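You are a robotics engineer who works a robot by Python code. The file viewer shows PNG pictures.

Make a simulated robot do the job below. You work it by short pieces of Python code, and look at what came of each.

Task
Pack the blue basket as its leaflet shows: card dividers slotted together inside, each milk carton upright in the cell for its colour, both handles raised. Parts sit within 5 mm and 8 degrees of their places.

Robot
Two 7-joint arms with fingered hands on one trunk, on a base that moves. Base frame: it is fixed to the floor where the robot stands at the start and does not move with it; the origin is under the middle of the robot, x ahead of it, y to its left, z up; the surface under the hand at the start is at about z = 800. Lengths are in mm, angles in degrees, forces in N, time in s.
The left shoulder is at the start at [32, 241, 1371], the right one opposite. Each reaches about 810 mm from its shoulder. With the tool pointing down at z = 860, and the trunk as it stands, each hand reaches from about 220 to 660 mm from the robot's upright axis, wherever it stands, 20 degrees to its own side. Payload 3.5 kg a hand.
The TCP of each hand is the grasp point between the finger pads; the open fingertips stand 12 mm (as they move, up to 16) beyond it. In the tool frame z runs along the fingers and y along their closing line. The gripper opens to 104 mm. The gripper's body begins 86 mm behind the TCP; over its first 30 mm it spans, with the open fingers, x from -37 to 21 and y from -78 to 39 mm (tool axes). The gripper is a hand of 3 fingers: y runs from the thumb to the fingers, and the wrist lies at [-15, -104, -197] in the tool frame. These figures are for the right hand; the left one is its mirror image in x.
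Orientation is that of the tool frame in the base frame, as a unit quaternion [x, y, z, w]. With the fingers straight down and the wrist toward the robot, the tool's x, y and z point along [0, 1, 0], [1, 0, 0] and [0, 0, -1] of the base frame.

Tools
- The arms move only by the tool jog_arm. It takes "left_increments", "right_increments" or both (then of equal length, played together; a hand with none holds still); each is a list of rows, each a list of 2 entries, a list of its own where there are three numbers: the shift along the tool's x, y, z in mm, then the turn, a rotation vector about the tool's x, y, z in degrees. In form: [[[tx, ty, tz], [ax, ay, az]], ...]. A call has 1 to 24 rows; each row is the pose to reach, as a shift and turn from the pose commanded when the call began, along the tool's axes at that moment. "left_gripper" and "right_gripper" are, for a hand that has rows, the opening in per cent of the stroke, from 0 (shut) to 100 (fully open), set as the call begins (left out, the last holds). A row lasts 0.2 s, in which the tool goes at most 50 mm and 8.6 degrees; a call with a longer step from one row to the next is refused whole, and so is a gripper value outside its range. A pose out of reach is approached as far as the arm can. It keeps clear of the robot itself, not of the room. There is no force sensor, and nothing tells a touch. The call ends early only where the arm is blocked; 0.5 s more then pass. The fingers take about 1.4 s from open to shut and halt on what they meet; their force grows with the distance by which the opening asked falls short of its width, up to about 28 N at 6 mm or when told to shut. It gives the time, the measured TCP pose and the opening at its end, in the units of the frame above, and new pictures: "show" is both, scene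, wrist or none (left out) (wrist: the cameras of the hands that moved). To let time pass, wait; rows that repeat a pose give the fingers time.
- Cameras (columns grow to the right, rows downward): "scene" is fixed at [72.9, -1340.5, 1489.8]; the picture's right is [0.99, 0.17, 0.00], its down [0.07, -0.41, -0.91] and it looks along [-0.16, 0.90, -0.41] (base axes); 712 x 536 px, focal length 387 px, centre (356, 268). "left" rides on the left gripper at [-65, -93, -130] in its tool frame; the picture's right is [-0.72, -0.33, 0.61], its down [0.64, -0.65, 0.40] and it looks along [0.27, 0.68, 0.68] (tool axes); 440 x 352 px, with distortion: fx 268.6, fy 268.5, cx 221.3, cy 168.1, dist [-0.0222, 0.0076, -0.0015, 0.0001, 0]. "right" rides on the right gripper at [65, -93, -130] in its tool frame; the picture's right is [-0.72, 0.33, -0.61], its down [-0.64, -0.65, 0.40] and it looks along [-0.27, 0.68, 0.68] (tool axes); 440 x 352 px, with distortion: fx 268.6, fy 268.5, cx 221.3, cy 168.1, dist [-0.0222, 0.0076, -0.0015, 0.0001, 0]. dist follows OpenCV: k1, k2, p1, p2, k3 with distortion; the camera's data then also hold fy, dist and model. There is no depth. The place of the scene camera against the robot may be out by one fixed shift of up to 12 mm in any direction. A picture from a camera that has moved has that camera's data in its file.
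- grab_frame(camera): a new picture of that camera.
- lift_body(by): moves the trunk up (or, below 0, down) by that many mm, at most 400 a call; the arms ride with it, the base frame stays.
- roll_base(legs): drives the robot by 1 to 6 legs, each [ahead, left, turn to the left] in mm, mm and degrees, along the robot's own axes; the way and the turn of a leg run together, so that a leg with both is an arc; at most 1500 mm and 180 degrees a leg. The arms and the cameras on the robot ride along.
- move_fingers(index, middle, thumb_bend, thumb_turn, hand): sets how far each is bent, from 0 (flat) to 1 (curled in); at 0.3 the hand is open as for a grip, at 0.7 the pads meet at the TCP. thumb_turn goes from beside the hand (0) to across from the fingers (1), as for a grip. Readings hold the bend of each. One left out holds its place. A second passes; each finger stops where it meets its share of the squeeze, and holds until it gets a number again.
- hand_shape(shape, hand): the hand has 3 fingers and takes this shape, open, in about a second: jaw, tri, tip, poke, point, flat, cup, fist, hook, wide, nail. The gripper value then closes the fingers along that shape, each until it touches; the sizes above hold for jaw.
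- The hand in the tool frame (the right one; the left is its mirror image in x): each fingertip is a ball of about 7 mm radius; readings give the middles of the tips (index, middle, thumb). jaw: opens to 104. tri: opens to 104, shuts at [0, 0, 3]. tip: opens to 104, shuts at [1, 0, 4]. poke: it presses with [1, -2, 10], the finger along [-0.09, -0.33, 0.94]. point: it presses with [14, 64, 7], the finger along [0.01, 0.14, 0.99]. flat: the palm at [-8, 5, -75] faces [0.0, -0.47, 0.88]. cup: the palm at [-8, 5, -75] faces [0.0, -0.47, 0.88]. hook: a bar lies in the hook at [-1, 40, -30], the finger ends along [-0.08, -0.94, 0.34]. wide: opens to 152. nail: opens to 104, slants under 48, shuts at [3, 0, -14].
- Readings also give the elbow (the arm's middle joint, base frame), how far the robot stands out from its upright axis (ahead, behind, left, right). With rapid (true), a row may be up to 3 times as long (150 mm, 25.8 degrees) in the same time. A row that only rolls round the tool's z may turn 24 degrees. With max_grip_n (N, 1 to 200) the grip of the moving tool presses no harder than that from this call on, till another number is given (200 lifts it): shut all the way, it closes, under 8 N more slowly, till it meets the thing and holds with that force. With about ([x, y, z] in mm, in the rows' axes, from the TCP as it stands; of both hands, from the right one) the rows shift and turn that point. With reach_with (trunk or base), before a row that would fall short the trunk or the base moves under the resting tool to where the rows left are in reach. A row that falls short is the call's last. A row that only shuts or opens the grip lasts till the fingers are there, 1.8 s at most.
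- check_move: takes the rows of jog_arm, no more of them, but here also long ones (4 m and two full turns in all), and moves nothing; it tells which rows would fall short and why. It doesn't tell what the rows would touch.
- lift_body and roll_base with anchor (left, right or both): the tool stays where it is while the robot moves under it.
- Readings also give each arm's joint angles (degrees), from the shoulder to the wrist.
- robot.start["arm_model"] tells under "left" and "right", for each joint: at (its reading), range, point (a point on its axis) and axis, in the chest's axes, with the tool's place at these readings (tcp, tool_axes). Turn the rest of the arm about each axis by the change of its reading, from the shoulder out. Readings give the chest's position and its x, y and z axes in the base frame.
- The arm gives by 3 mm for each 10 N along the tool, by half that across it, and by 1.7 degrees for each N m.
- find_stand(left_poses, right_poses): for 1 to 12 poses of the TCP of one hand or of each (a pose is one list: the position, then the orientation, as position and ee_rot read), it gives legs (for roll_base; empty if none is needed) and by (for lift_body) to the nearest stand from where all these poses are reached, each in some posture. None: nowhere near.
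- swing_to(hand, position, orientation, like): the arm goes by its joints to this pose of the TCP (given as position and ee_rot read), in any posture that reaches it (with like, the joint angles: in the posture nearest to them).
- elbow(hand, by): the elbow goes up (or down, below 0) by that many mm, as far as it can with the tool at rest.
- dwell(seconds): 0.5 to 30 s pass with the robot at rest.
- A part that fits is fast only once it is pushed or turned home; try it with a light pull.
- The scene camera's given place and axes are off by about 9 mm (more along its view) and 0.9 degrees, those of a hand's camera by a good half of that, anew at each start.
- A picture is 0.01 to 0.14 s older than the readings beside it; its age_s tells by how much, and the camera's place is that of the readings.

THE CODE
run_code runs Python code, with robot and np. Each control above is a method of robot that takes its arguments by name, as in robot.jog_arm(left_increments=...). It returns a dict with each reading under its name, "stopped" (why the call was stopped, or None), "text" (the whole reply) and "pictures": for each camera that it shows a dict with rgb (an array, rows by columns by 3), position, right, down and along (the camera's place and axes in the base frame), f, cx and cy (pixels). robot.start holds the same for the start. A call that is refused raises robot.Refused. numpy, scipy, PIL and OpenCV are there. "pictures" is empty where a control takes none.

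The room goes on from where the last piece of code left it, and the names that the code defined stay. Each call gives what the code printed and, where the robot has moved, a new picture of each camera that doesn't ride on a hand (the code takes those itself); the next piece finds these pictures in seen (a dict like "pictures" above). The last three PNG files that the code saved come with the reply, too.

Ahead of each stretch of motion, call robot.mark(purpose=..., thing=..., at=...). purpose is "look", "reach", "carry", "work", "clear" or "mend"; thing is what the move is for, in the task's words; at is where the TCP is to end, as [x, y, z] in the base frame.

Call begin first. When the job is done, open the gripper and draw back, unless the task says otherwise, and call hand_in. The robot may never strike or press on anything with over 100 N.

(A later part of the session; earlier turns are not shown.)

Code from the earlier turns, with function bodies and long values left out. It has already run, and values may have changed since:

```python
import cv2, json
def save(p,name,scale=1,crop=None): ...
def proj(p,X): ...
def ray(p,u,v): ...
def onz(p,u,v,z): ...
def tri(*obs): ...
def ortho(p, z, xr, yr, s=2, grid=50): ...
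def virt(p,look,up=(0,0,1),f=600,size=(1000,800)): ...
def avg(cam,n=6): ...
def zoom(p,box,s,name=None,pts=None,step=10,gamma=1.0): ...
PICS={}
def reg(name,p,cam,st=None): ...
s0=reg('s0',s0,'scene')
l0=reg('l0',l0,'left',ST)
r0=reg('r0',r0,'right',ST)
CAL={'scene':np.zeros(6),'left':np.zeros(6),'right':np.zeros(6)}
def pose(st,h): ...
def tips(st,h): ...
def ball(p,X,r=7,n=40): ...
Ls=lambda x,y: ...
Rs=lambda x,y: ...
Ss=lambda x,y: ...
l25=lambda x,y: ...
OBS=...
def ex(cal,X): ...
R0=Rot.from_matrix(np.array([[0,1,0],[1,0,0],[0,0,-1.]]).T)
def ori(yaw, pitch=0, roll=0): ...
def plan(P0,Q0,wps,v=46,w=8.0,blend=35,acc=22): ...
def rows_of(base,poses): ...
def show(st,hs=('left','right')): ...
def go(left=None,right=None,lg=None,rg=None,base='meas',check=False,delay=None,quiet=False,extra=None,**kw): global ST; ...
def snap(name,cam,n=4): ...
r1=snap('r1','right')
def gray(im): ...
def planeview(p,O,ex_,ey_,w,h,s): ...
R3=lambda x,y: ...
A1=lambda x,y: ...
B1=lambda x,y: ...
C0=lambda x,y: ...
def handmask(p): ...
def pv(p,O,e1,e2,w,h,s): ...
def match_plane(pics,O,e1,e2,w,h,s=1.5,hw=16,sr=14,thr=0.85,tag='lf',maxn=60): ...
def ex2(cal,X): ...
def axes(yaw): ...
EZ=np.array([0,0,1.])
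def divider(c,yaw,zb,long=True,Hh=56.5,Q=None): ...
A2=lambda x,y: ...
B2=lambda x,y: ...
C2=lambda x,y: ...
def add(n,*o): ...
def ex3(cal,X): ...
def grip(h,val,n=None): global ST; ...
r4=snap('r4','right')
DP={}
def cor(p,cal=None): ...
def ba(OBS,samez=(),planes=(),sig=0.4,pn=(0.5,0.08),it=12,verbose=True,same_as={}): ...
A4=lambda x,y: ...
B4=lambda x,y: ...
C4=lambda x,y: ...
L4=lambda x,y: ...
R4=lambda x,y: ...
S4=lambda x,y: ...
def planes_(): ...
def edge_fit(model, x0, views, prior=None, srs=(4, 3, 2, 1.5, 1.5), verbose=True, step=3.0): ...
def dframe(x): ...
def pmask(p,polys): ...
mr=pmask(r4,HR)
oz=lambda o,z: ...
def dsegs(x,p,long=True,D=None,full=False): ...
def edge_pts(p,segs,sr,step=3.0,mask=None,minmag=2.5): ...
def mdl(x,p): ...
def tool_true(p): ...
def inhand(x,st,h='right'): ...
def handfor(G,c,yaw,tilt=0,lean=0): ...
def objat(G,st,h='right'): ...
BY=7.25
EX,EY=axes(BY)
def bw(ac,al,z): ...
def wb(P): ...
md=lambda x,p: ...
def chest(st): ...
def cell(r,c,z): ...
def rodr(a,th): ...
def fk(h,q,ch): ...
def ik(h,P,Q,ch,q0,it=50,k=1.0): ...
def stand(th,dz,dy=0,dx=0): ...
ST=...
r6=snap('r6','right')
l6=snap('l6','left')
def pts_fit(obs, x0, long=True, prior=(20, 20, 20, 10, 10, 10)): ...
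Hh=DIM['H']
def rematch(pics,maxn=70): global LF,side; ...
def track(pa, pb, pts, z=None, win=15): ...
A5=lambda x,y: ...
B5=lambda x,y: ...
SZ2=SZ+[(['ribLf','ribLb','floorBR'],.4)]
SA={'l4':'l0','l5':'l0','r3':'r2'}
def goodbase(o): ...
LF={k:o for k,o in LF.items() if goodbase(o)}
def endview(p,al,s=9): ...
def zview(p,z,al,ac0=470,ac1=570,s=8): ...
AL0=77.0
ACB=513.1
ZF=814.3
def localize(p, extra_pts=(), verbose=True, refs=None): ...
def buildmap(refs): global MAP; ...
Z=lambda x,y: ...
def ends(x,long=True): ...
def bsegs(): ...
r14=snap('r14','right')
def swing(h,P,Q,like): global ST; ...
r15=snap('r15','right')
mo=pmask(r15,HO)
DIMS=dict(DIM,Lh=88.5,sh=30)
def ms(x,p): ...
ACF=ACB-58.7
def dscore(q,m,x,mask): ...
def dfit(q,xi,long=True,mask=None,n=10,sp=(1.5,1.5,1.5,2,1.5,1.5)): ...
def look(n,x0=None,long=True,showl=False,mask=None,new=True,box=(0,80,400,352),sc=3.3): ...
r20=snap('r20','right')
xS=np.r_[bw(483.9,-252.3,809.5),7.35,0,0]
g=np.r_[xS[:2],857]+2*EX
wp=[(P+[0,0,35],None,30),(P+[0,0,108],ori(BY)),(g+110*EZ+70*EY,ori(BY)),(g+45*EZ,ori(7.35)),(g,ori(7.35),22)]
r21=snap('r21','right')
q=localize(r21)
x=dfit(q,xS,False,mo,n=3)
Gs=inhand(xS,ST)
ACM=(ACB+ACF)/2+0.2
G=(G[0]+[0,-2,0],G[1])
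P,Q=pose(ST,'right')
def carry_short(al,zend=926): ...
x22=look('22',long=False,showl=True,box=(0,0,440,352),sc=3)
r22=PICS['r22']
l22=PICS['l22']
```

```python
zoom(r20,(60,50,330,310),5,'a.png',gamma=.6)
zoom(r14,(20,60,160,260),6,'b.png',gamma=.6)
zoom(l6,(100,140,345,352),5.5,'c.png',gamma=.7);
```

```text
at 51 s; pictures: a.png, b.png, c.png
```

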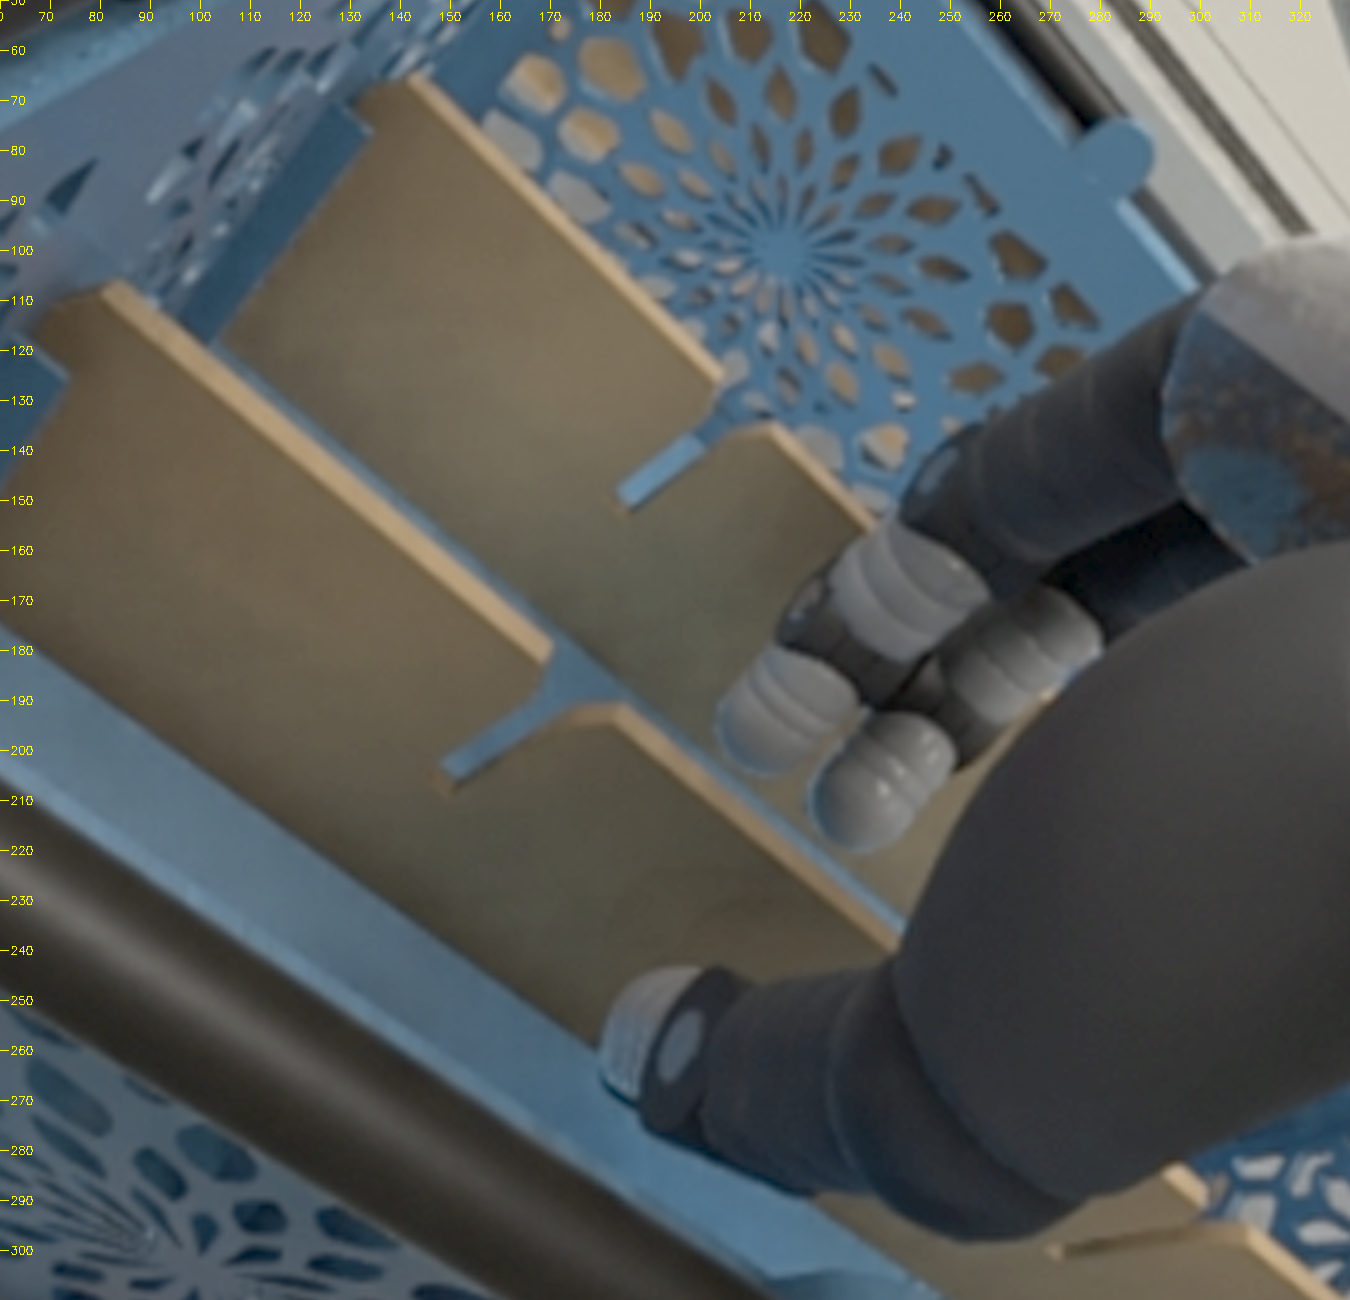

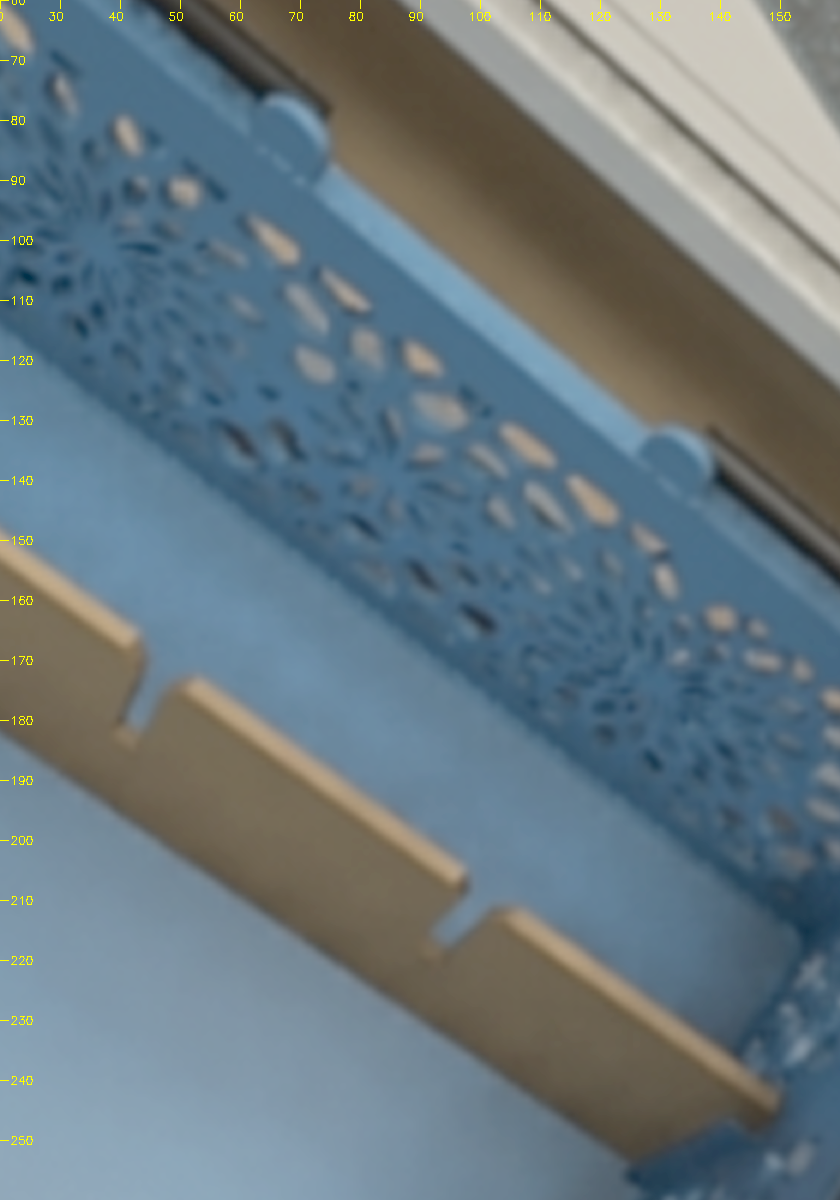

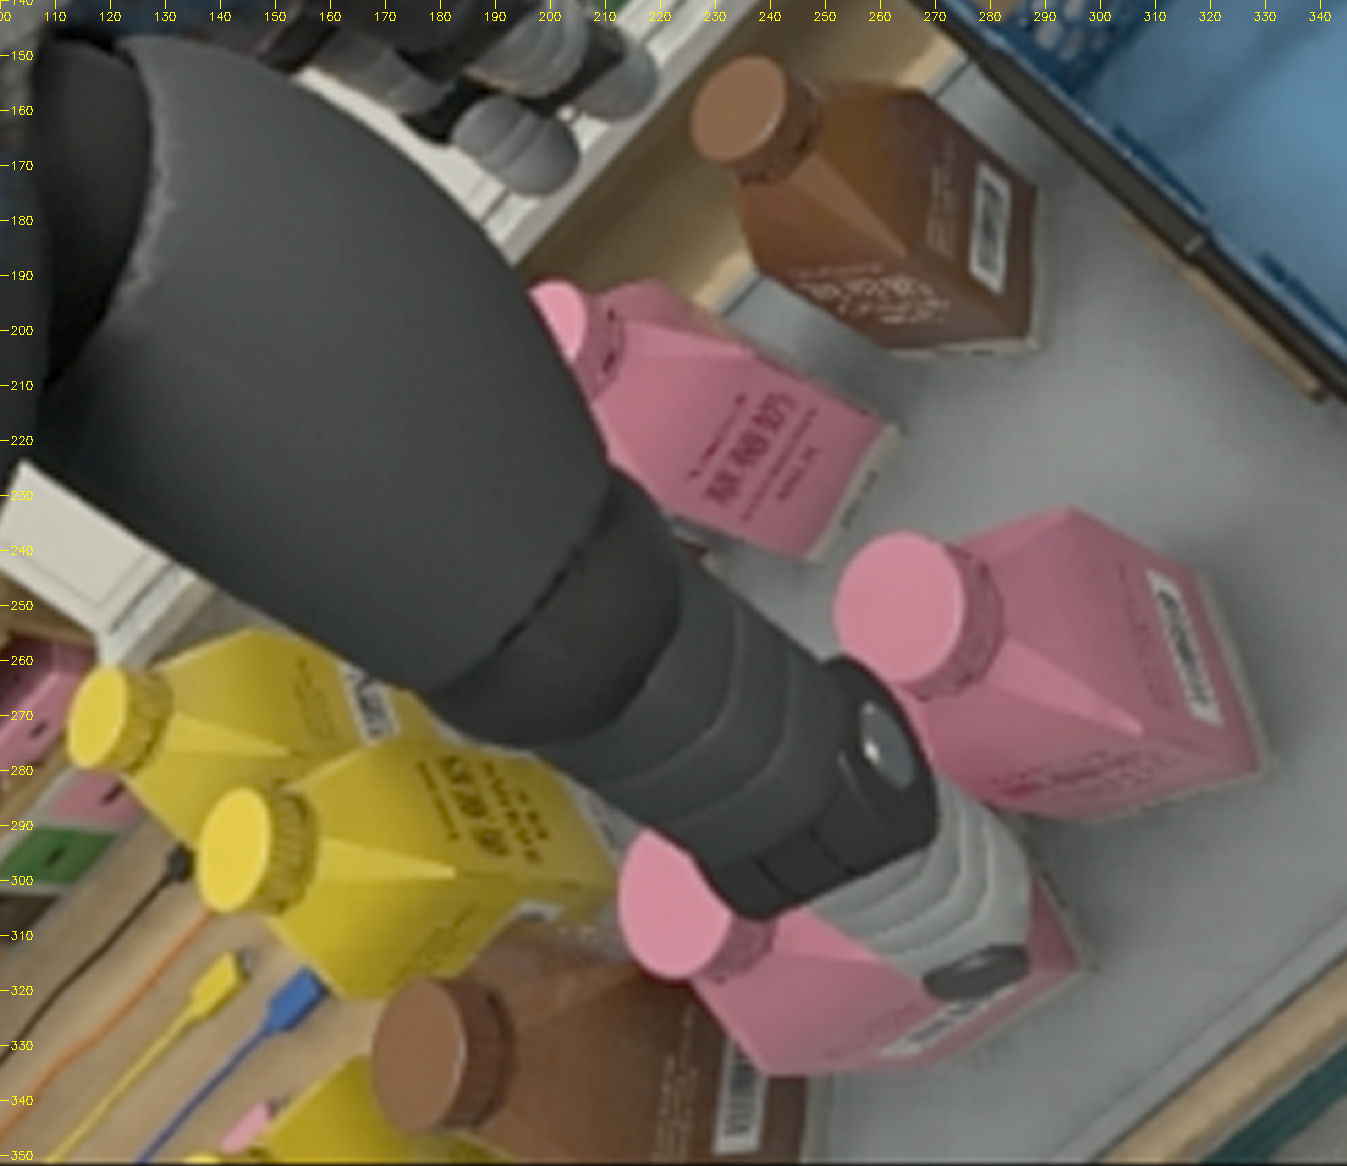

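```python
a22=lambda x,y:(r22,10+x/6,205+y/6); b22=lambda x,y:(l22,295+x/7,30+y/7); c22=lambda x,y:(r22,150+x/7,y/7)
a20=lambda x,y:(r20,60+x/5,50+y/5); b14=lambda x,y:(r14,20+x/6,60+y/6); c6=lambda x,y:(l6,100+x/5.5,140+y/5.5)
OBS['F1a']=(a22(653,153),b22(452,890),a20(547,656)); OBS['F1b']=(a22(609,205),b22(492,856),a20(622,712))
OBS['F2a']=(a22(368,556),b22(687,660)); OBS['F2b']=(a22(305,637),b22(737,614)); OBS['F3a']=(b22(950,409),a20(1207,1197)); OBS['F3b']=(b22(995,358),a20(1249,1236))
OBS['B1a']=(a22(962,378),b22(240,738),a20(719,378)); OBS['B1b']=(a22(926,443),b22(280,700),a20(769,428))
OBS['B2a']=(a22(755,798),b22(447,528),b14(134,639)); OBS['B2b']=(b22(497,480),b14(194,684)); OBS['B3a']=(b22(673,302),b14(461,879)); OBS['B3b']=(b22(716,256),b14(510,913))
OBS['F0']=(b22(241,1092),a20(112,289)); OBS['B0']=(b22(57,921),a20(414,79)); OBS['B4']=(b22(932,42),b14(778,1103))
OBS['flower']=(a22(1185,598),a20(777,249),(PICS['r12'],597/3,390/3),(PICS['r9'],572/3.3,80+252/3.3),(PICS['r17'],590/3.3,80+143/3.3))
add('pinkL1',c22(363,457),c6(900,607)); add('pinkL2',c22(473,228),c6(676,901)); add('brownL2',c22(647,163),c6(419,1055)); add('yelL1',c22(938,386),c6(236,850)); add('yelL2',c22(1159,547),c6(99,718)); add('brownL',c6(740,111))
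OBS['yelL3']=(c22(759,83),Ss(154,92)); add('pink',(r15,513/3,116/3))
rematch([r6,r14,r15,r20,PICS['r12'],PICS['r17'],PICS['r9'],r4,r1,r0,l22,l0,s0],maxn=50)
LF={k:o for k,o in LF.items() if goodbase(o)}
SA.update({'l22':'l6'})
SZ3=SZ2+[([k for k in OBS if k[0] in 'FB' and k[1].isdigit()],.3)]; SZ3[0]=(SZ3[0][0]+['yelL3'],.5)
cal,dp,X=ba({**OBS,**LF},SZ3,planes_(),same_as=SA,pn=(0.7,0.08)); CAL.update(cal); DP.update(dp)
for k in [k for k in OBS if k[0] in 'FB' or k.startswith(('rib','flo','pink','yel','brown','hinge'))]: print(k,wb(X[k]),[ (proj(cor(p),X[k])[0]-[u,v]).round(1).tolist() for p,u,v in OBS[k]])
```

```text
143 Counter({'s0': 99, 'r0': 65, 'l0': 51, 'l22': 37, 'r1': 27, 'r14': 25, 'r6': 24, 'r4': 21, 'r15': 19, 'r17': 16, 'r20': 12, 'r12': 8, 'r9': 8})
scene [0.91, -7.27, -1.34, 0.23, -0.88, -0.07] +- [4.1, 4.0, 3.56, 0.09, 0.14, 0.19]
left [-1.9, 1.49, -4.77, 0.16, -0.15, -0.33] +- [1.53, 1.27, 1.61, 0.14, 0.12, 0.11]
right [1.71, -0.46, 6.74, 0.18, -0.43, -0.01] +- [1.35, 1.06, 1.42, 0.11, 0.09, 0.09]
cost 201 n 537
  l0 34 rms 0.16 [-0.3, 0.04, -0.09, 0.04, 0.01, -0.03]
  r0 86 rms 0.05 [0.34, 0.21, -0.37, 0.05, -0.0, 0.05]
  l6 9 rms 0.24 [0.19, 0.04, -0.17, -0.03, -0.02, 0.01]
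  s0 117 rms 0.11 []
  r4 38 rms 0.12 [0.6, 0.56, 0.49, -0.02, -0.04, 0.03]
  r1 47 rms 0.05 [1.03, -0.48, 0.51, 0.01, -0.04, -0.04]
  r15 20 rms 0.02 [-0.73, -0.21, -0.57, -0.03, 0.02, 0.02]
  r22 14 rms 0.25 [-0.23, 0.07, 0.22, -0.02, 0.05, 0.04]
  r2 19 rms 0.17 [-0.71, -0.19, 0.74, -0.03, 0.0, 0.01]
  l4 13 rms 0.23 [-0.3, 0.04, -0.09, 0.04, 0.01, -0.03]
  s4 1 rms 0.91 []
  r5 6 rms 0.15 [-0.55, 0.74, -0.33, 0.07, 0.04, -0.02]
  r6 30 rms 0.11 [0.7, 0.01, 0.33, 0.04, -0.07, 0.02]
  l22 23 rms 0.3 [0.19, 0.04, -0.17, -0.03, -0.02, 0.01]
  r20 21 rms 0.11 [-0.4, 0.35, -0.15, 0.01, -0.01, 0.05]
  r14 30 rms 0.06 [-0.3, -0.92, 0.25, -0.06, 0.03, -0.11]
  r12 9 rms 0.14 [0.53, 0.04, -0.15, 0.0, -0.03, -0.01]
  r9 9 rms 0.13 [-0.12, -0.12, -0.19, -0.01, 0.01, -0.02]
  r17 17 rms 0.17 [-0.06, -0.08, -0.41, -0.01, 0.01, -0.03]
floorBR [573.3 -42.7 814.1] [[0.1, 0.1], [-0.0, 0.4], [-0.5, -0.3]]
hingeBR [574.   40.9 917.7] [[-0.2, 0.0], [0.1, 0.2], [-0.3, -0.2]]
hingeBL [572.5 115.1 916.6] [[0.0, 0.7], [-1.0, 0.3], [0.4, -0.0]]
pink [ 579.5 -125.7  946.7] [[0.4, 0.2], [0.1, 0.2], [0.1, -0.1], [-0.3, -0.1]]
yel [ 486.2 -386.9  946.9] [[-0.1, 0.0], [0.2, 0.2]]
pinkL1 [415.5 298.5 946.8] [[-0.5, -0.3], [0.2, 0.2], [-0.2, -0.0], [0.2, 0.1]]
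pinkL2 [402.4 375.8 946.7] [[0.1, 0.0], [-0.2, 0.5], [0.0, -0.2], [-0.2, -0.2]]
brownL [548.2 258.6 946.9] [[-0.2, 0.0], [0.1, 0.1], [0.2, 0.0]]
yelL1 [495.4 492.9 946.9] [[-0.4, 0.1], [0.1, 0.0], [-0.2, 0.1], [0.2, -0.1]]
yelL2 [571.1 536.7 947. ] [[-0.3, 0.1], [0.0, 0.1], [-0.2, 0.1], [0.1, -0.1]]
brownL2 [416.1 453.6 946.7] [[0.3, -0.1], [0.2, -0.6], [0.3, -0.1], [-0.1, 0.2]]
ribRb [519.3 -39.4 812.4] [[0.0, -0.3], [-0.0, 0.2], [-0.3, 0.2], [0.7, 0.2]]
ribRf [511.9 -39.6 812.7] [[-0.2, -0.6], [0.0, -0.2], [-0.1, 0.2], [0.1, 0.2]]
ribRft [511.  -44.4 864.7] [[0.1, -0.0], [-0.0, -0.2], [0.1, 0.3]]
ribRbt [522.4 -46.5 859.5] [[0.5, -0.0], [0.1, 1.0]]
ribLf [509.6 193.5 814.1] [[-0.1, 0.2], [-0.1, 0.2], [0.2, -0.4]]
ribLb [517.1 193.6 814.1] [[0.3, -0.1], [0.1, -0.0], [-0.3, 0.1]]
ribLft [515.4 194.9 851.9] [[-0.2, 0.2], [0.1, -0.1], [0.1, -0.1]]
F1a [456.1 141.3 872.8] [[-0.3, 0.1], [-0.1, 0.0], [0.0, -0.1]]
F1b [455.7 131.7 873.1] [[0.0, 0.4], [-0.1, -0.4], [-1.5, 0.3]]
F2a [456.7  83.  872.8] [[0.2, -0.2], [0.6, -0.5]]
F2b [456.1  73.  872.9] [[-0.1, 0.1], [-0.1, 0.3]]
F3a [456.9  24.1 872.9] [[-0.2, -0.3], [-0.1, 0.2]]
F3b [456.9  13.5 872.7] [[0.2, 0.5], [0.3, -0.2]]
B1a [513.8 140.3 872.8] [[-0.3, 0.1], [0.1, -0.1], [-0.0, -0.3]]
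B1b [513.6 130.  872.7] [[0.2, -0.2], [-0.2, 0.2], [0.4, 0.3]]
B2a [514.4  81.5 872.7] [[0.1, -0.1], [0.7, -0.8], [-0.0, -0.1]]
B2b [513.9  70.7 872.9] [[-0.4, 0.4], [0.1, 0.3]]
B3a [514.1  22.7 872.8] [[0.6, -0.6], [-0.2, -0.4]]
B3b [514.   12.8 872.9] [[0.0, 0.4], [0.2, 0.0]]
F0 [456.1 195.  872.9] [[-0.3, 0.1], [0.0, 0.1]]
B0 [513.7 193.5 872.8] [[0.0, 0.1], [0.1, -0.0]]
B4 [514.4 -41.4 872.8] [[0.3, -0.6], [-0.3, -0.3]]
flower [572.9 137.3 859.1] [[0.1, -0.0], [1.1, 1.0], [-0.3, -0.2], [0.1, -0.1], [-0.1, 0.1]]
yelL3 [421.6 535.3 946.9] [[0.1, -0.0], [-0.2, 0.6]]
at 51 s; pictures: none, as the robot has not moved
```

```python
ACB,ACF,ACM,ZF,AL0=514.3,456.0,485.2,813.0,77.1
buildmap([r6,r14,r15,r20,r1,r0,l0])
def bsegs():
    o=[]
    for ac,al in ((514.0,76.4),(456.3,77.8)):
        for s_ in (-58.6,0,58.6):
            o.append(np.array([bw(ac,al+s_-5,872.8),bw(ac,al+s_-2,865.8),bw(ac,al+s_-2,843),bw(ac,al+s_+2,843),bw(ac,al+s_+2,865.8),bw(ac,al+s_+5,872.8)]))
    o.append(np.array([bw(ACM+88.1*a,AL0+121.6*b,911) for a,b in ((1,1),(1,-1),(-1,-1),(-1,1),(1,1))])); return o
msh=lambda x,p: dsegs(x,p,False)
x22r=dfit(cor(r22),x22,False,n=2); ends(x22r,False)
ml=pmask(l22,[[(240,0),(340,0),(338,98),(332,112),(320,120),(270,120),(240,110)]])
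x22j=edge_fit(msh,x22r,[(cor(r22),mr),(cor(l22),ml)],prior=[4,4,4,3,3,3],srs=(2,1.5,1)); ends(x22j,False)
G=inhand(x22j,ST); SL=[135.8,77.05,18.25]
go(right=[handfor(G,bw(ACM,SL[0],918),BY+89.3),handfor(G,bw(ACM,SL[0],879),BY+89.3)],v=16,w=4,blend=3)
x23=look('23',long=False,showl=True,box=(0,0,440,352),sc=3)
```

```text
fit [463.74, 191.79, 925.64, 101.12, 0.55, 1.35] sd [0.06, 0.1, 0.23, 0.09, 0.16, 0.09] n [156] med 0.1
score 203
centre [484.2 131.7 925.6] ypl [101.12, 0.55, 1.35] bottom ends [397.8 125.9 926.5] [570.6 137.6 924.8] top ends [398.3 127.4 986.5] [571.1 139.  984.9]
fit [463.76, 191.75, 925.71, 101.12, 0.55, 1.37] sd [0.06, 0.05, 0.09, 0.04, 0.08, 0.05] n [156, 46] med 0.12
centre [484.3 131.7 925.7] ypl [101.12, 0.55, 1.37] bottom ends [397.9 125.8 926.5] [570.7 137.5 924.9] top ends [398.3 127.3 986.6] [571.1 139.  985. ]
4 rows, clock 51.7
right [464.5 198.9 929.8] ypr [92.9 -0.3  1.2] gap 0.2 j [ 67.   8. -79.  67.  79. -50. -27.] elb [ 373. -165. 1155.] dcmd [ 0.4 -0.2  0.7]
localize: too few 2
fit [461.63, 193.76, 881.01, 87.62, -1.11, 4.83] sd [0.12, 0.11, 0.23, 0.14, 0.23, 0.13] n [158] med 0.22
score 146
centre [482.4 134.  881. ] ypl [87.62, -1.11, 4.83] bottom ends [397.  148.4 879.3] [567.8 119.5 882.7] top ends [396.7 153.6 939.2] [567.5 124.7 942.6]
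in hand [ 3.4 -6.  48.7] [-5.22, -0.84, 5.99]
loc l23 44 [0.15, -0.04, -0.35, -0.01, 0.0, -0.05] med 0.04
[[5.3, 6.3, 4.2], [-11.1, 4.3, 4.5], [0.3, -7.5, 2.6]] 0.2
at 52 s; pictures: scene, a.png, b.png
```

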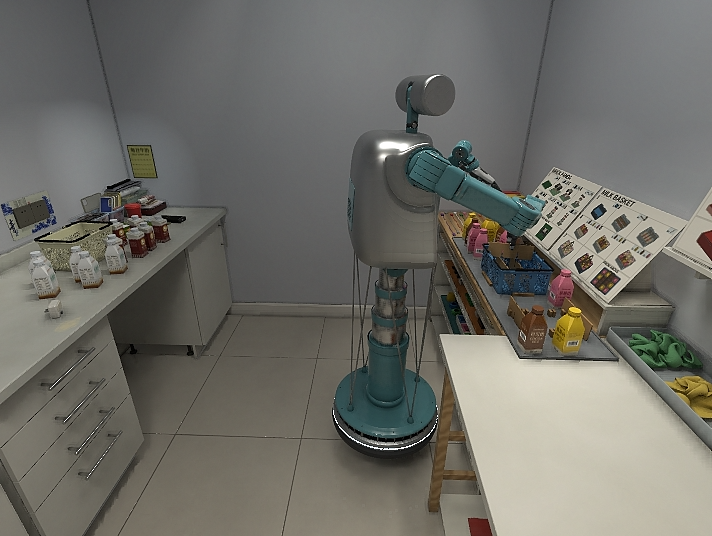

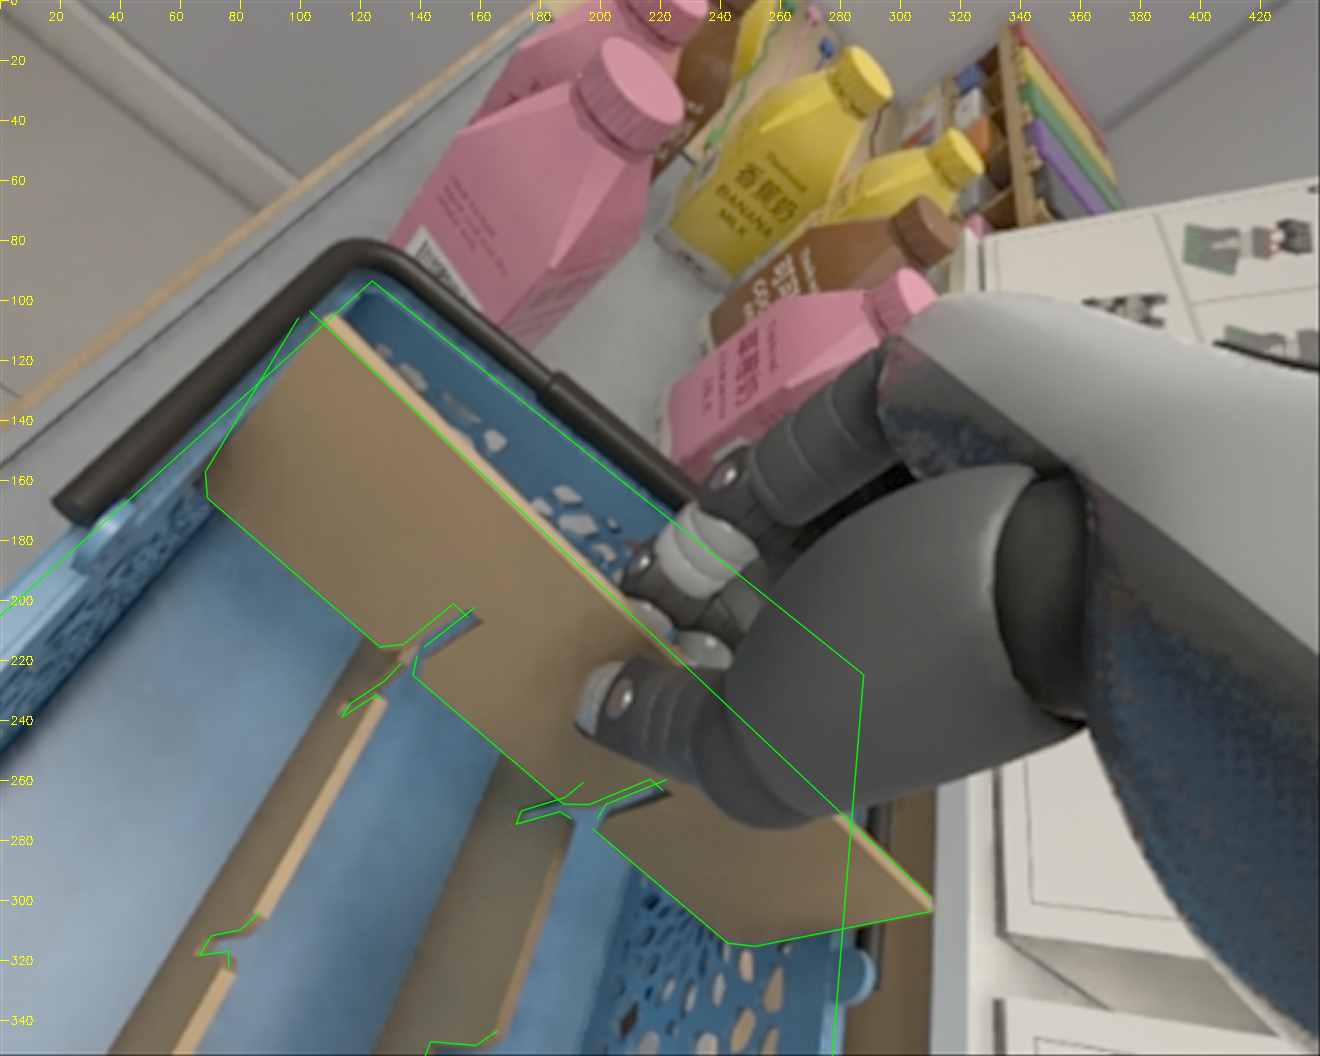

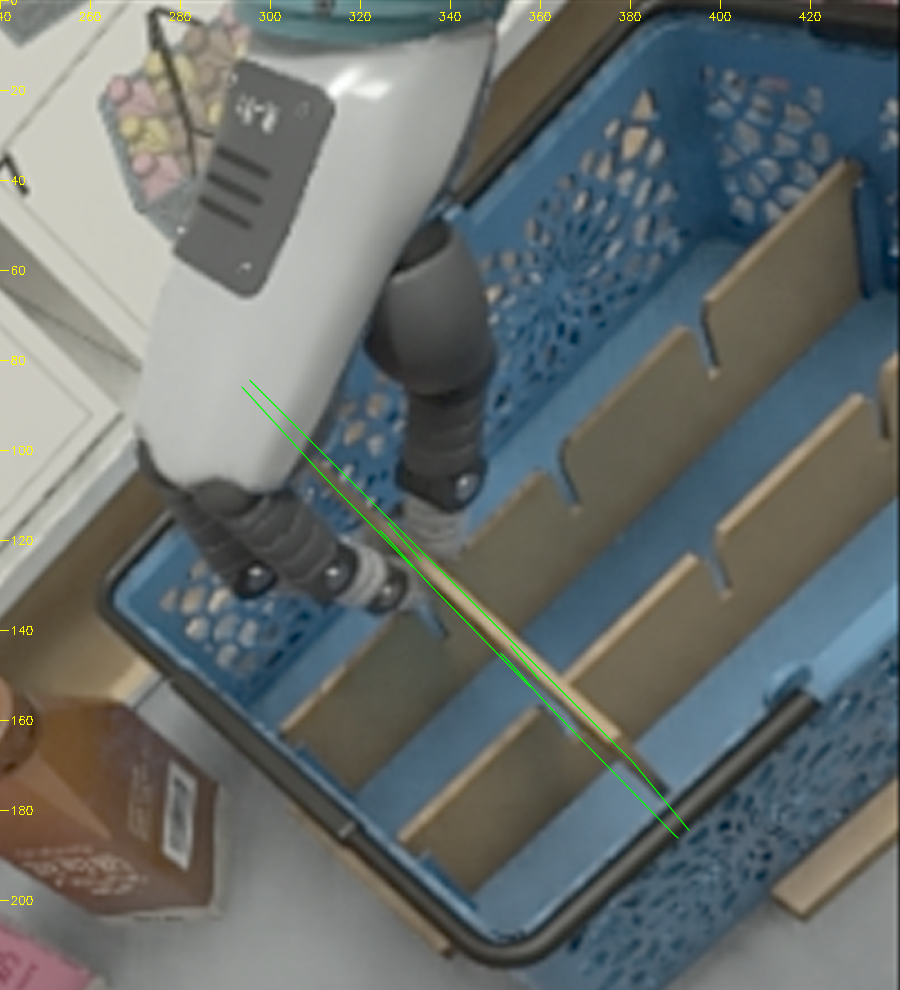

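```python
r23=PICS['r23']; l23=PICS['l23']; q=cor(r23); ql=cor(l23); Ls_=DIMS['Lh']
x23=pts_fit([(q,329/3,316/3,(0,Ls_,Hh)),(q,933/3,906/3,(0,-Ls_,Hh)),(q,207/3,498/3,(-1.5,Ls_-3.2,0)),(q,205/3,472/3,(-1.5,Ls_,7)),(q,378/3,647/3,(-1.5,34.3,0)),(q,728/3,943/3,(-1.5,-Ls_+3.2,0)),(q,593/3,832/3,(-1.5,-34.3,0)),(ql,240+616/4.5,738/4.5,(0,Ls_,Hh))],x23)
ends(x23,False)
ml=pmask(l23,[[(240,0),(352,0),(348,118),(332,125),(320,140),(270,140),(240,110)],[(385,176),(420,150),(420,200),(385,200)]])
x23=edge_fit(msh,x23,[(q,mr),(ql,ml)],prior=[4,4,4,3,3,3],srs=(1.5,1.5,1)); ends(x23,False); print(dscore(q,msh,x23,mr))
zoom(q,(20,80,340,352),4,'a.png',step=20,gamma=.6,pts=[np.array(s_) for s_ in dsegs(x23,q,False,None,True)]+bsegs())
zoom(ql,(290,80,440,220),7,'b.png',step=20,gamma=.6,pts=[np.array(s_) for s_ in dsegs(x23,ql,False,None,True)]);
```

```text
pts [462.5 192.4 883.   88.9   1.7   6.4] 1.69
centre [483.1 132.5 883. ] ypl [88.92, 1.73, 6.4] bottom ends [397.4 145.  885.6] [568.7 119.9 880.3] top ends [400.2 151.4 945.3] [571.5 126.3 940. ]
fit [462.51, 192.63, 882.98, 88.96, 1.8, 6.21] sd [0.07, 0.05, 0.08, 0.04, 0.07, 0.06] n [158, 39] med 0.09
centre [483.1 132.7 883. ] ypl [88.96, 1.8, 6.21] bottom ends [397.5 145.2 885.7] [568.8 120.2 880.3] top ends [400.3 151.4 945.4] [571.6 126.4 940. ]
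206
at 52 s; pictures: a.png, b.png
```

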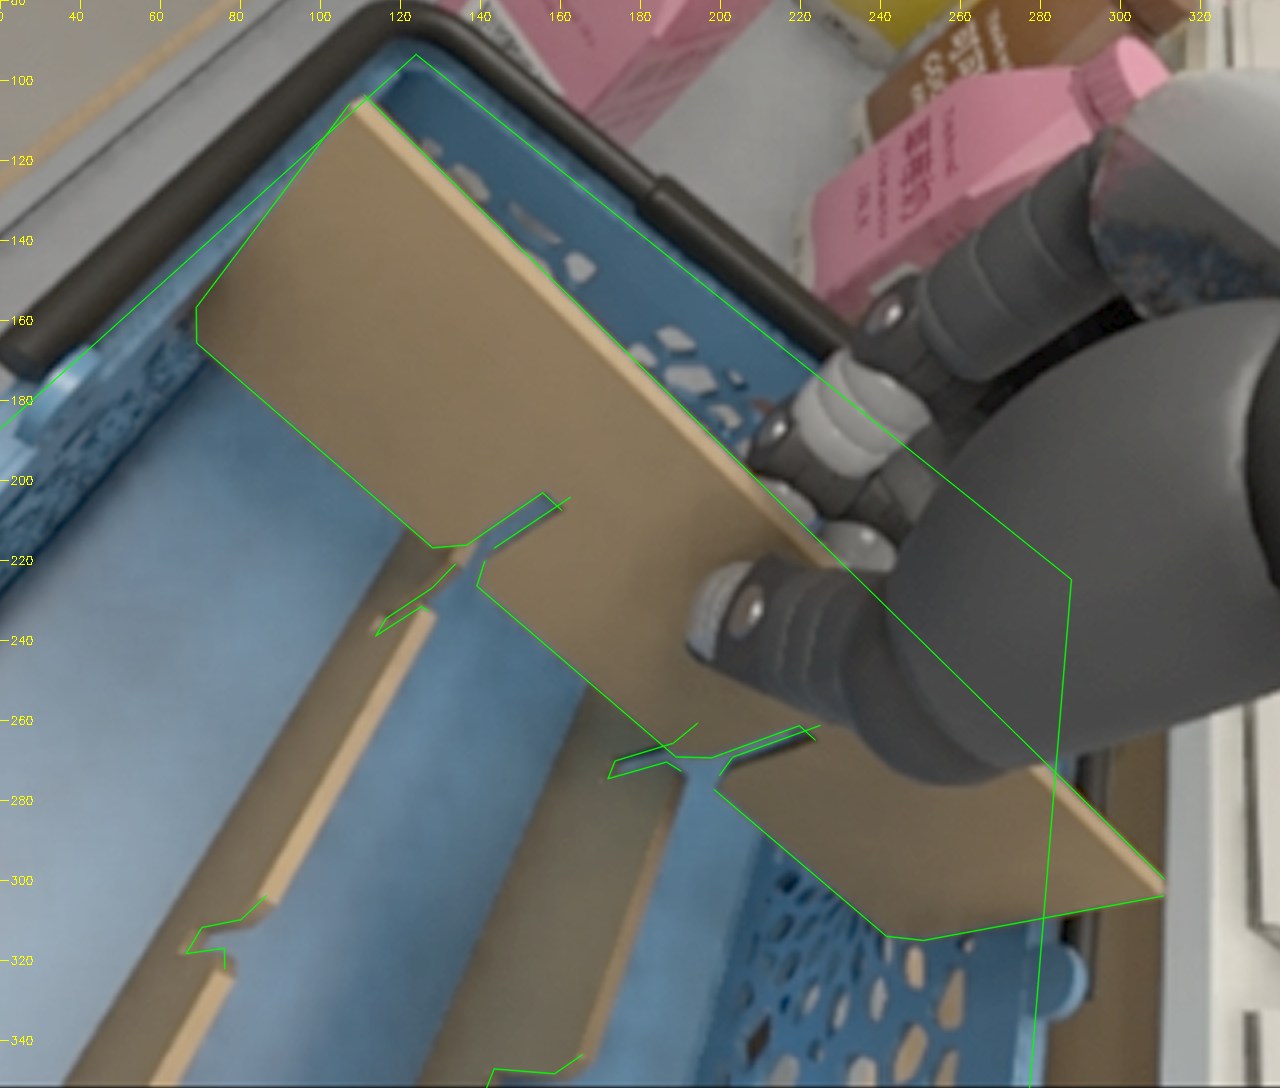

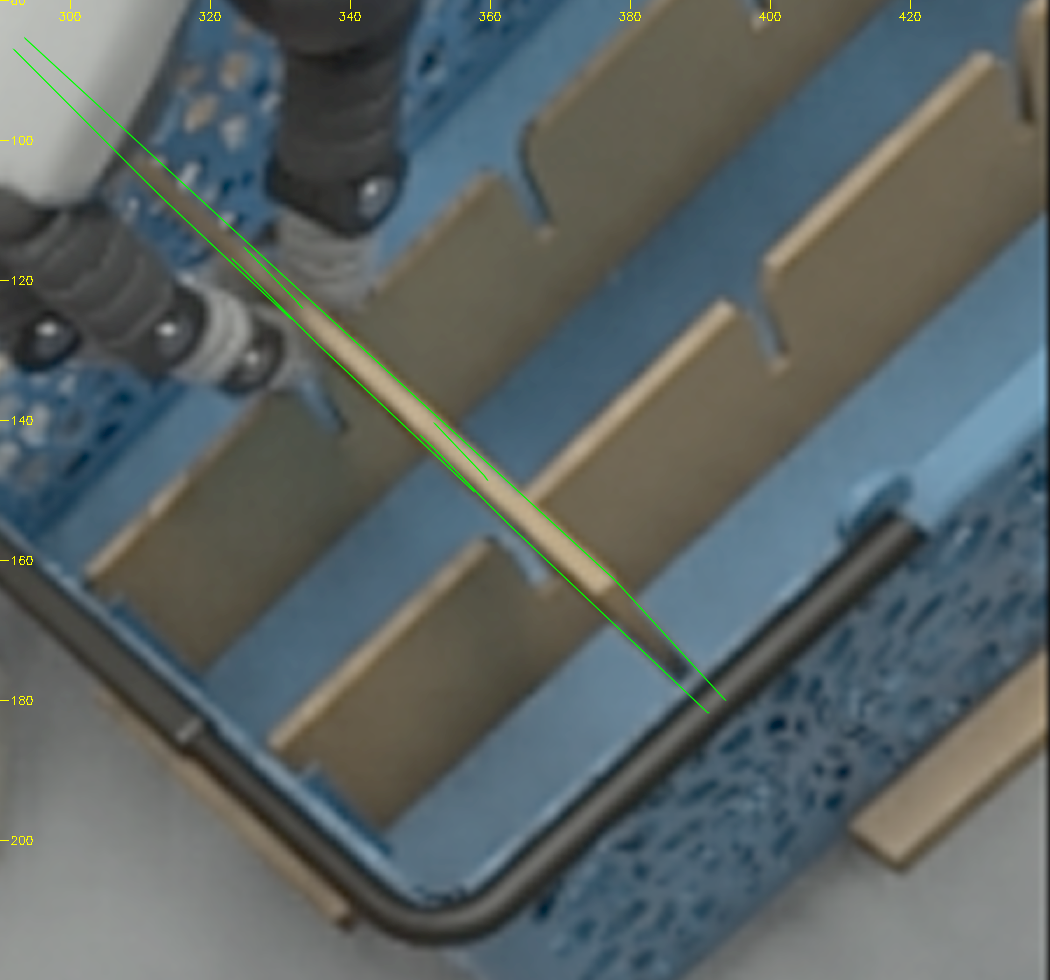

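```python
def xview(p,z,ac,al0=40,al1=190,s=7):
    im=planeview(cor(p),bw(ac+14,al1,z),-EY,-EX,al1-al0,28,s); im=(255*(im/255.)**.55).astype(np.uint8)
    for d in range(-12,13,2): cv2.line(im,(0,int((14-d)*s)),(14 if d%10==0 else 7,int((14-d)*s)),(255,255,0),1)
    for r in range(40,im.shape[1],60): cv2.line(im,(r,14*s),(r+10,14*s),(255,0,0),1)
    cv2.putText(im,f"{p['name']} z{z} ac{ac}",(24,16),0,.5,(255,255,0),1); return im
P_=PICS
save(np.vstack([xview(P_[n],z,397) for n,z in (('r22',813),('r23',813),('r23',909),('r16',909),('r17',909),('l6',909))]),'a.png')
save(np.vstack([xview(P_[n],z,573) for n,z in (('r22',813),('r14',813),('l6',813),('r23',909),('r14',909),('r20',909))]),'b.png')
```

```text
at 52 s; pictures: a.png, b.png
```

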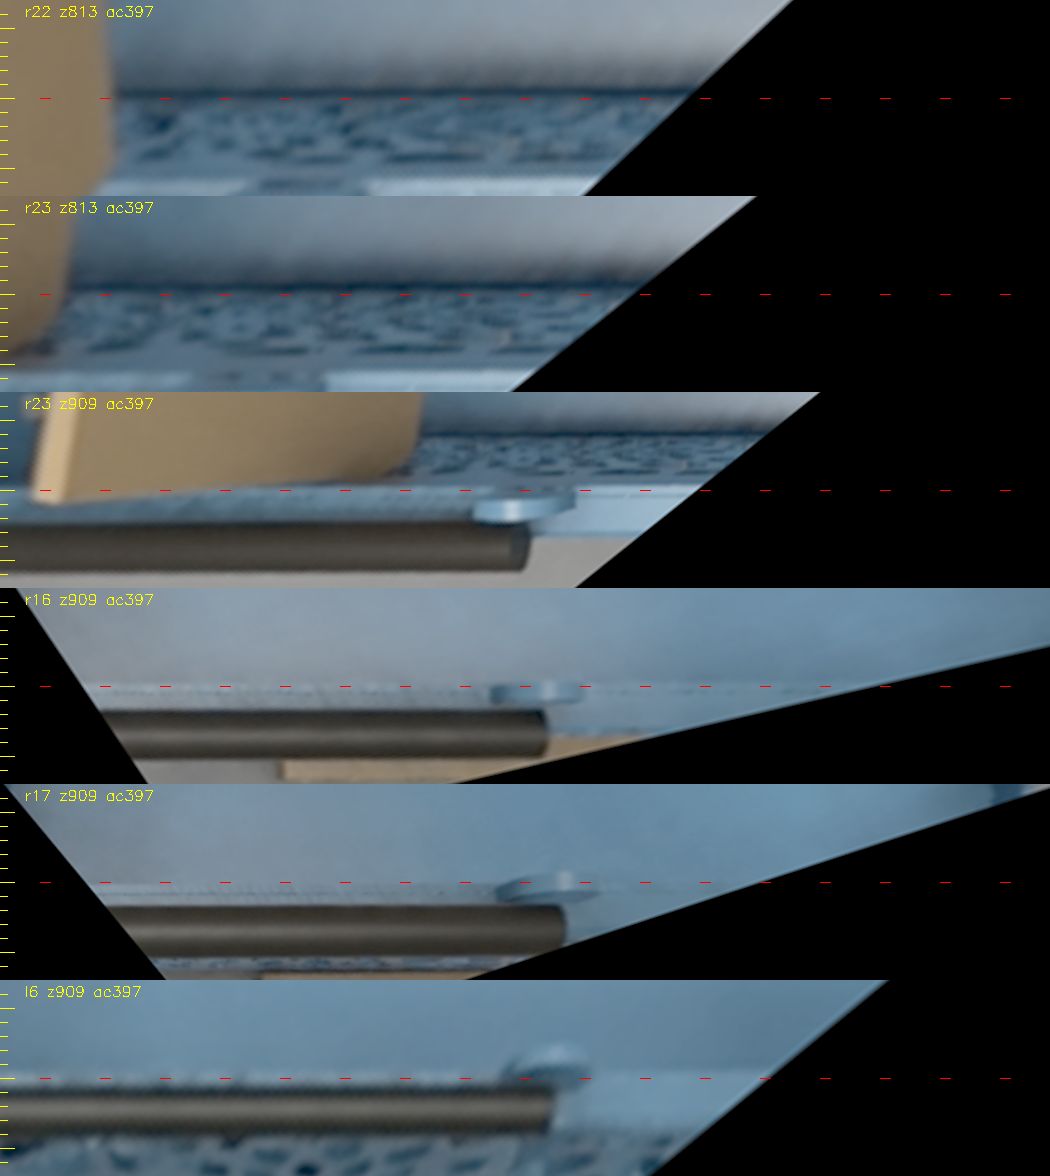

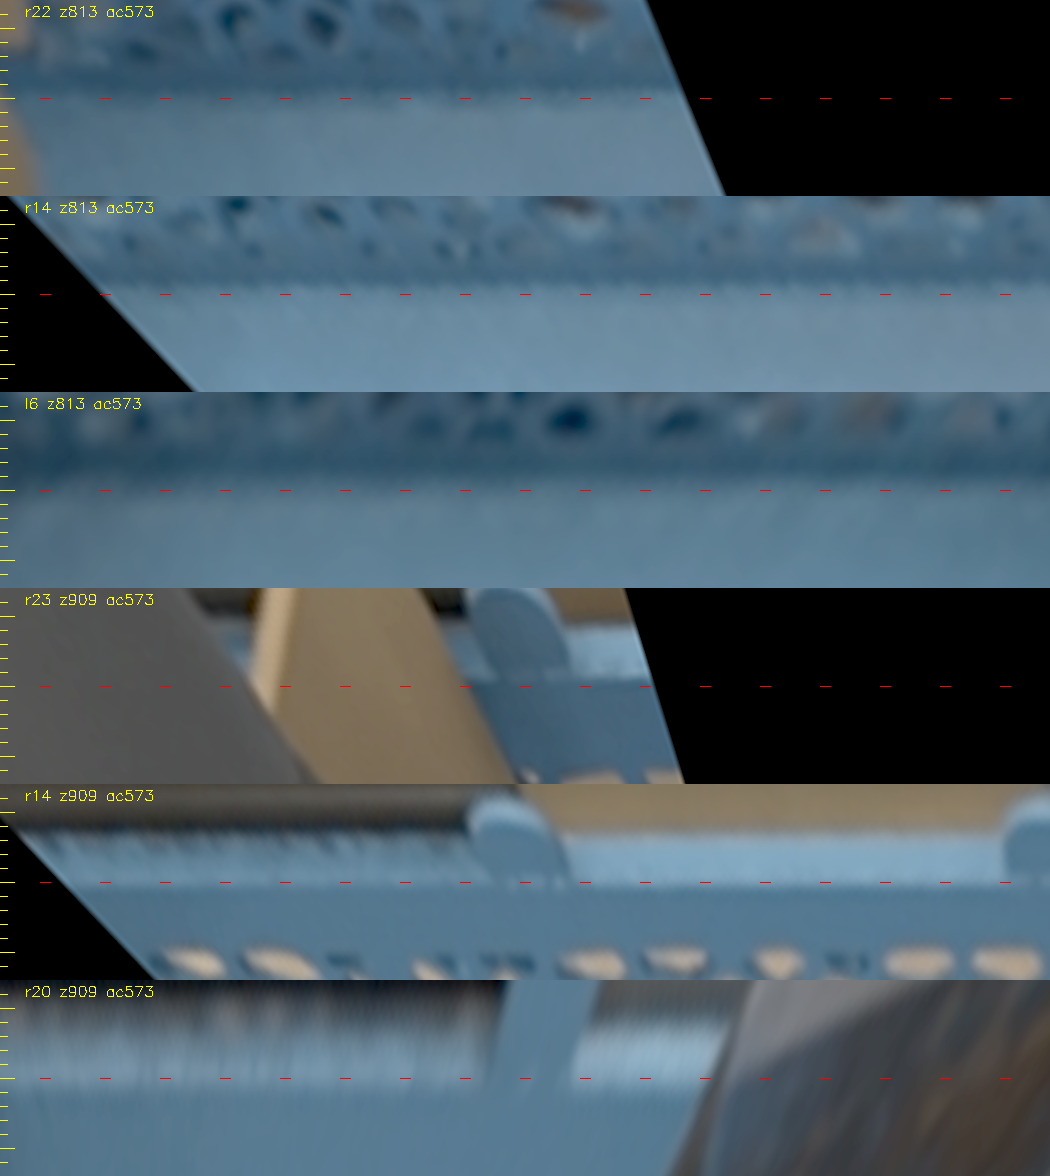

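```python
ACM=485.7
G=inhand(x23,ST)
go(right=[handfor(G,bw(ACM,SL[0],880),BY+88.3,0,0.5)],v=8,w=3)
MLS=[[(240,0),(352,0),(348,118),(332,125),(320,140),(270,140),(240,110)]]
def looks(n,x0=None,new=True,ml_=None):
    r=snap('r'+n,'right') if new else PICS['r'+n]; l=snap('l'+n,'left') if new else PICS['l'+n]; DP['l'+n]=DP['l6']; q=cor(r); ql=cor(l)
    x=dfit(q,objat(G,ST) if x0 is None else x0,False,n=14,sp=(1.5,1.5,1.5,3,2,3)); ends(x,False)
    Gn=inhand(x,ST); print('in hand',Gn[0],np.round((R0*Gn[1]).as_euler('ZXY',degrees=True),2).tolist(),ST['right_fingertips'])
    zoom(q,(20,80,340,352),3.5,'a.png',step=20,gamma=.6,pts=[np.array(s_) for s_ in dsegs(x,q,False,None,True)]+bsegs())
    zoom(ql,(280,20,440,220),5,'b.png',step=20,gamma=.6,pts=[np.array(s_) for s_ in dsegs(x,ql,False,None,True)]); return x
x24=looks('24')
```

```text
3 rows, clock 52.6
right [463.3 197.8 927.2] ypr [99.2 -1.7  6.9] gap 0.2 j [ 65.  11. -77.  67.  86. -47. -41.] elb [ 372. -177. 1151.] dcmd [-1.3 -0.   0.6]
fit [463.98, 196.35, 879.74, 95.44, 1.64, -0.05] sd [0.06, 0.11, 0.18, 0.11, 0.12, 0.1] n [162] med 0.1
score 208
centre [485.1 136.2 879.7] ypl [95.44, 1.64, -0.05] bottom ends [398.5 139.  882.2] [571.6 133.5 877.3] top ends [400.2 138.9 942.3] [573.3 133.4 937.3]
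in hand [ 1.9 -7.  46.9] [-3.97, 4.02, 6.7] [[5.3, 6.3, 4.2], [-11.1, 4.3, 4.5], [0.3, -7.5, 2.6]]
at 53 s; pictures: scene, a.png, b.png
```

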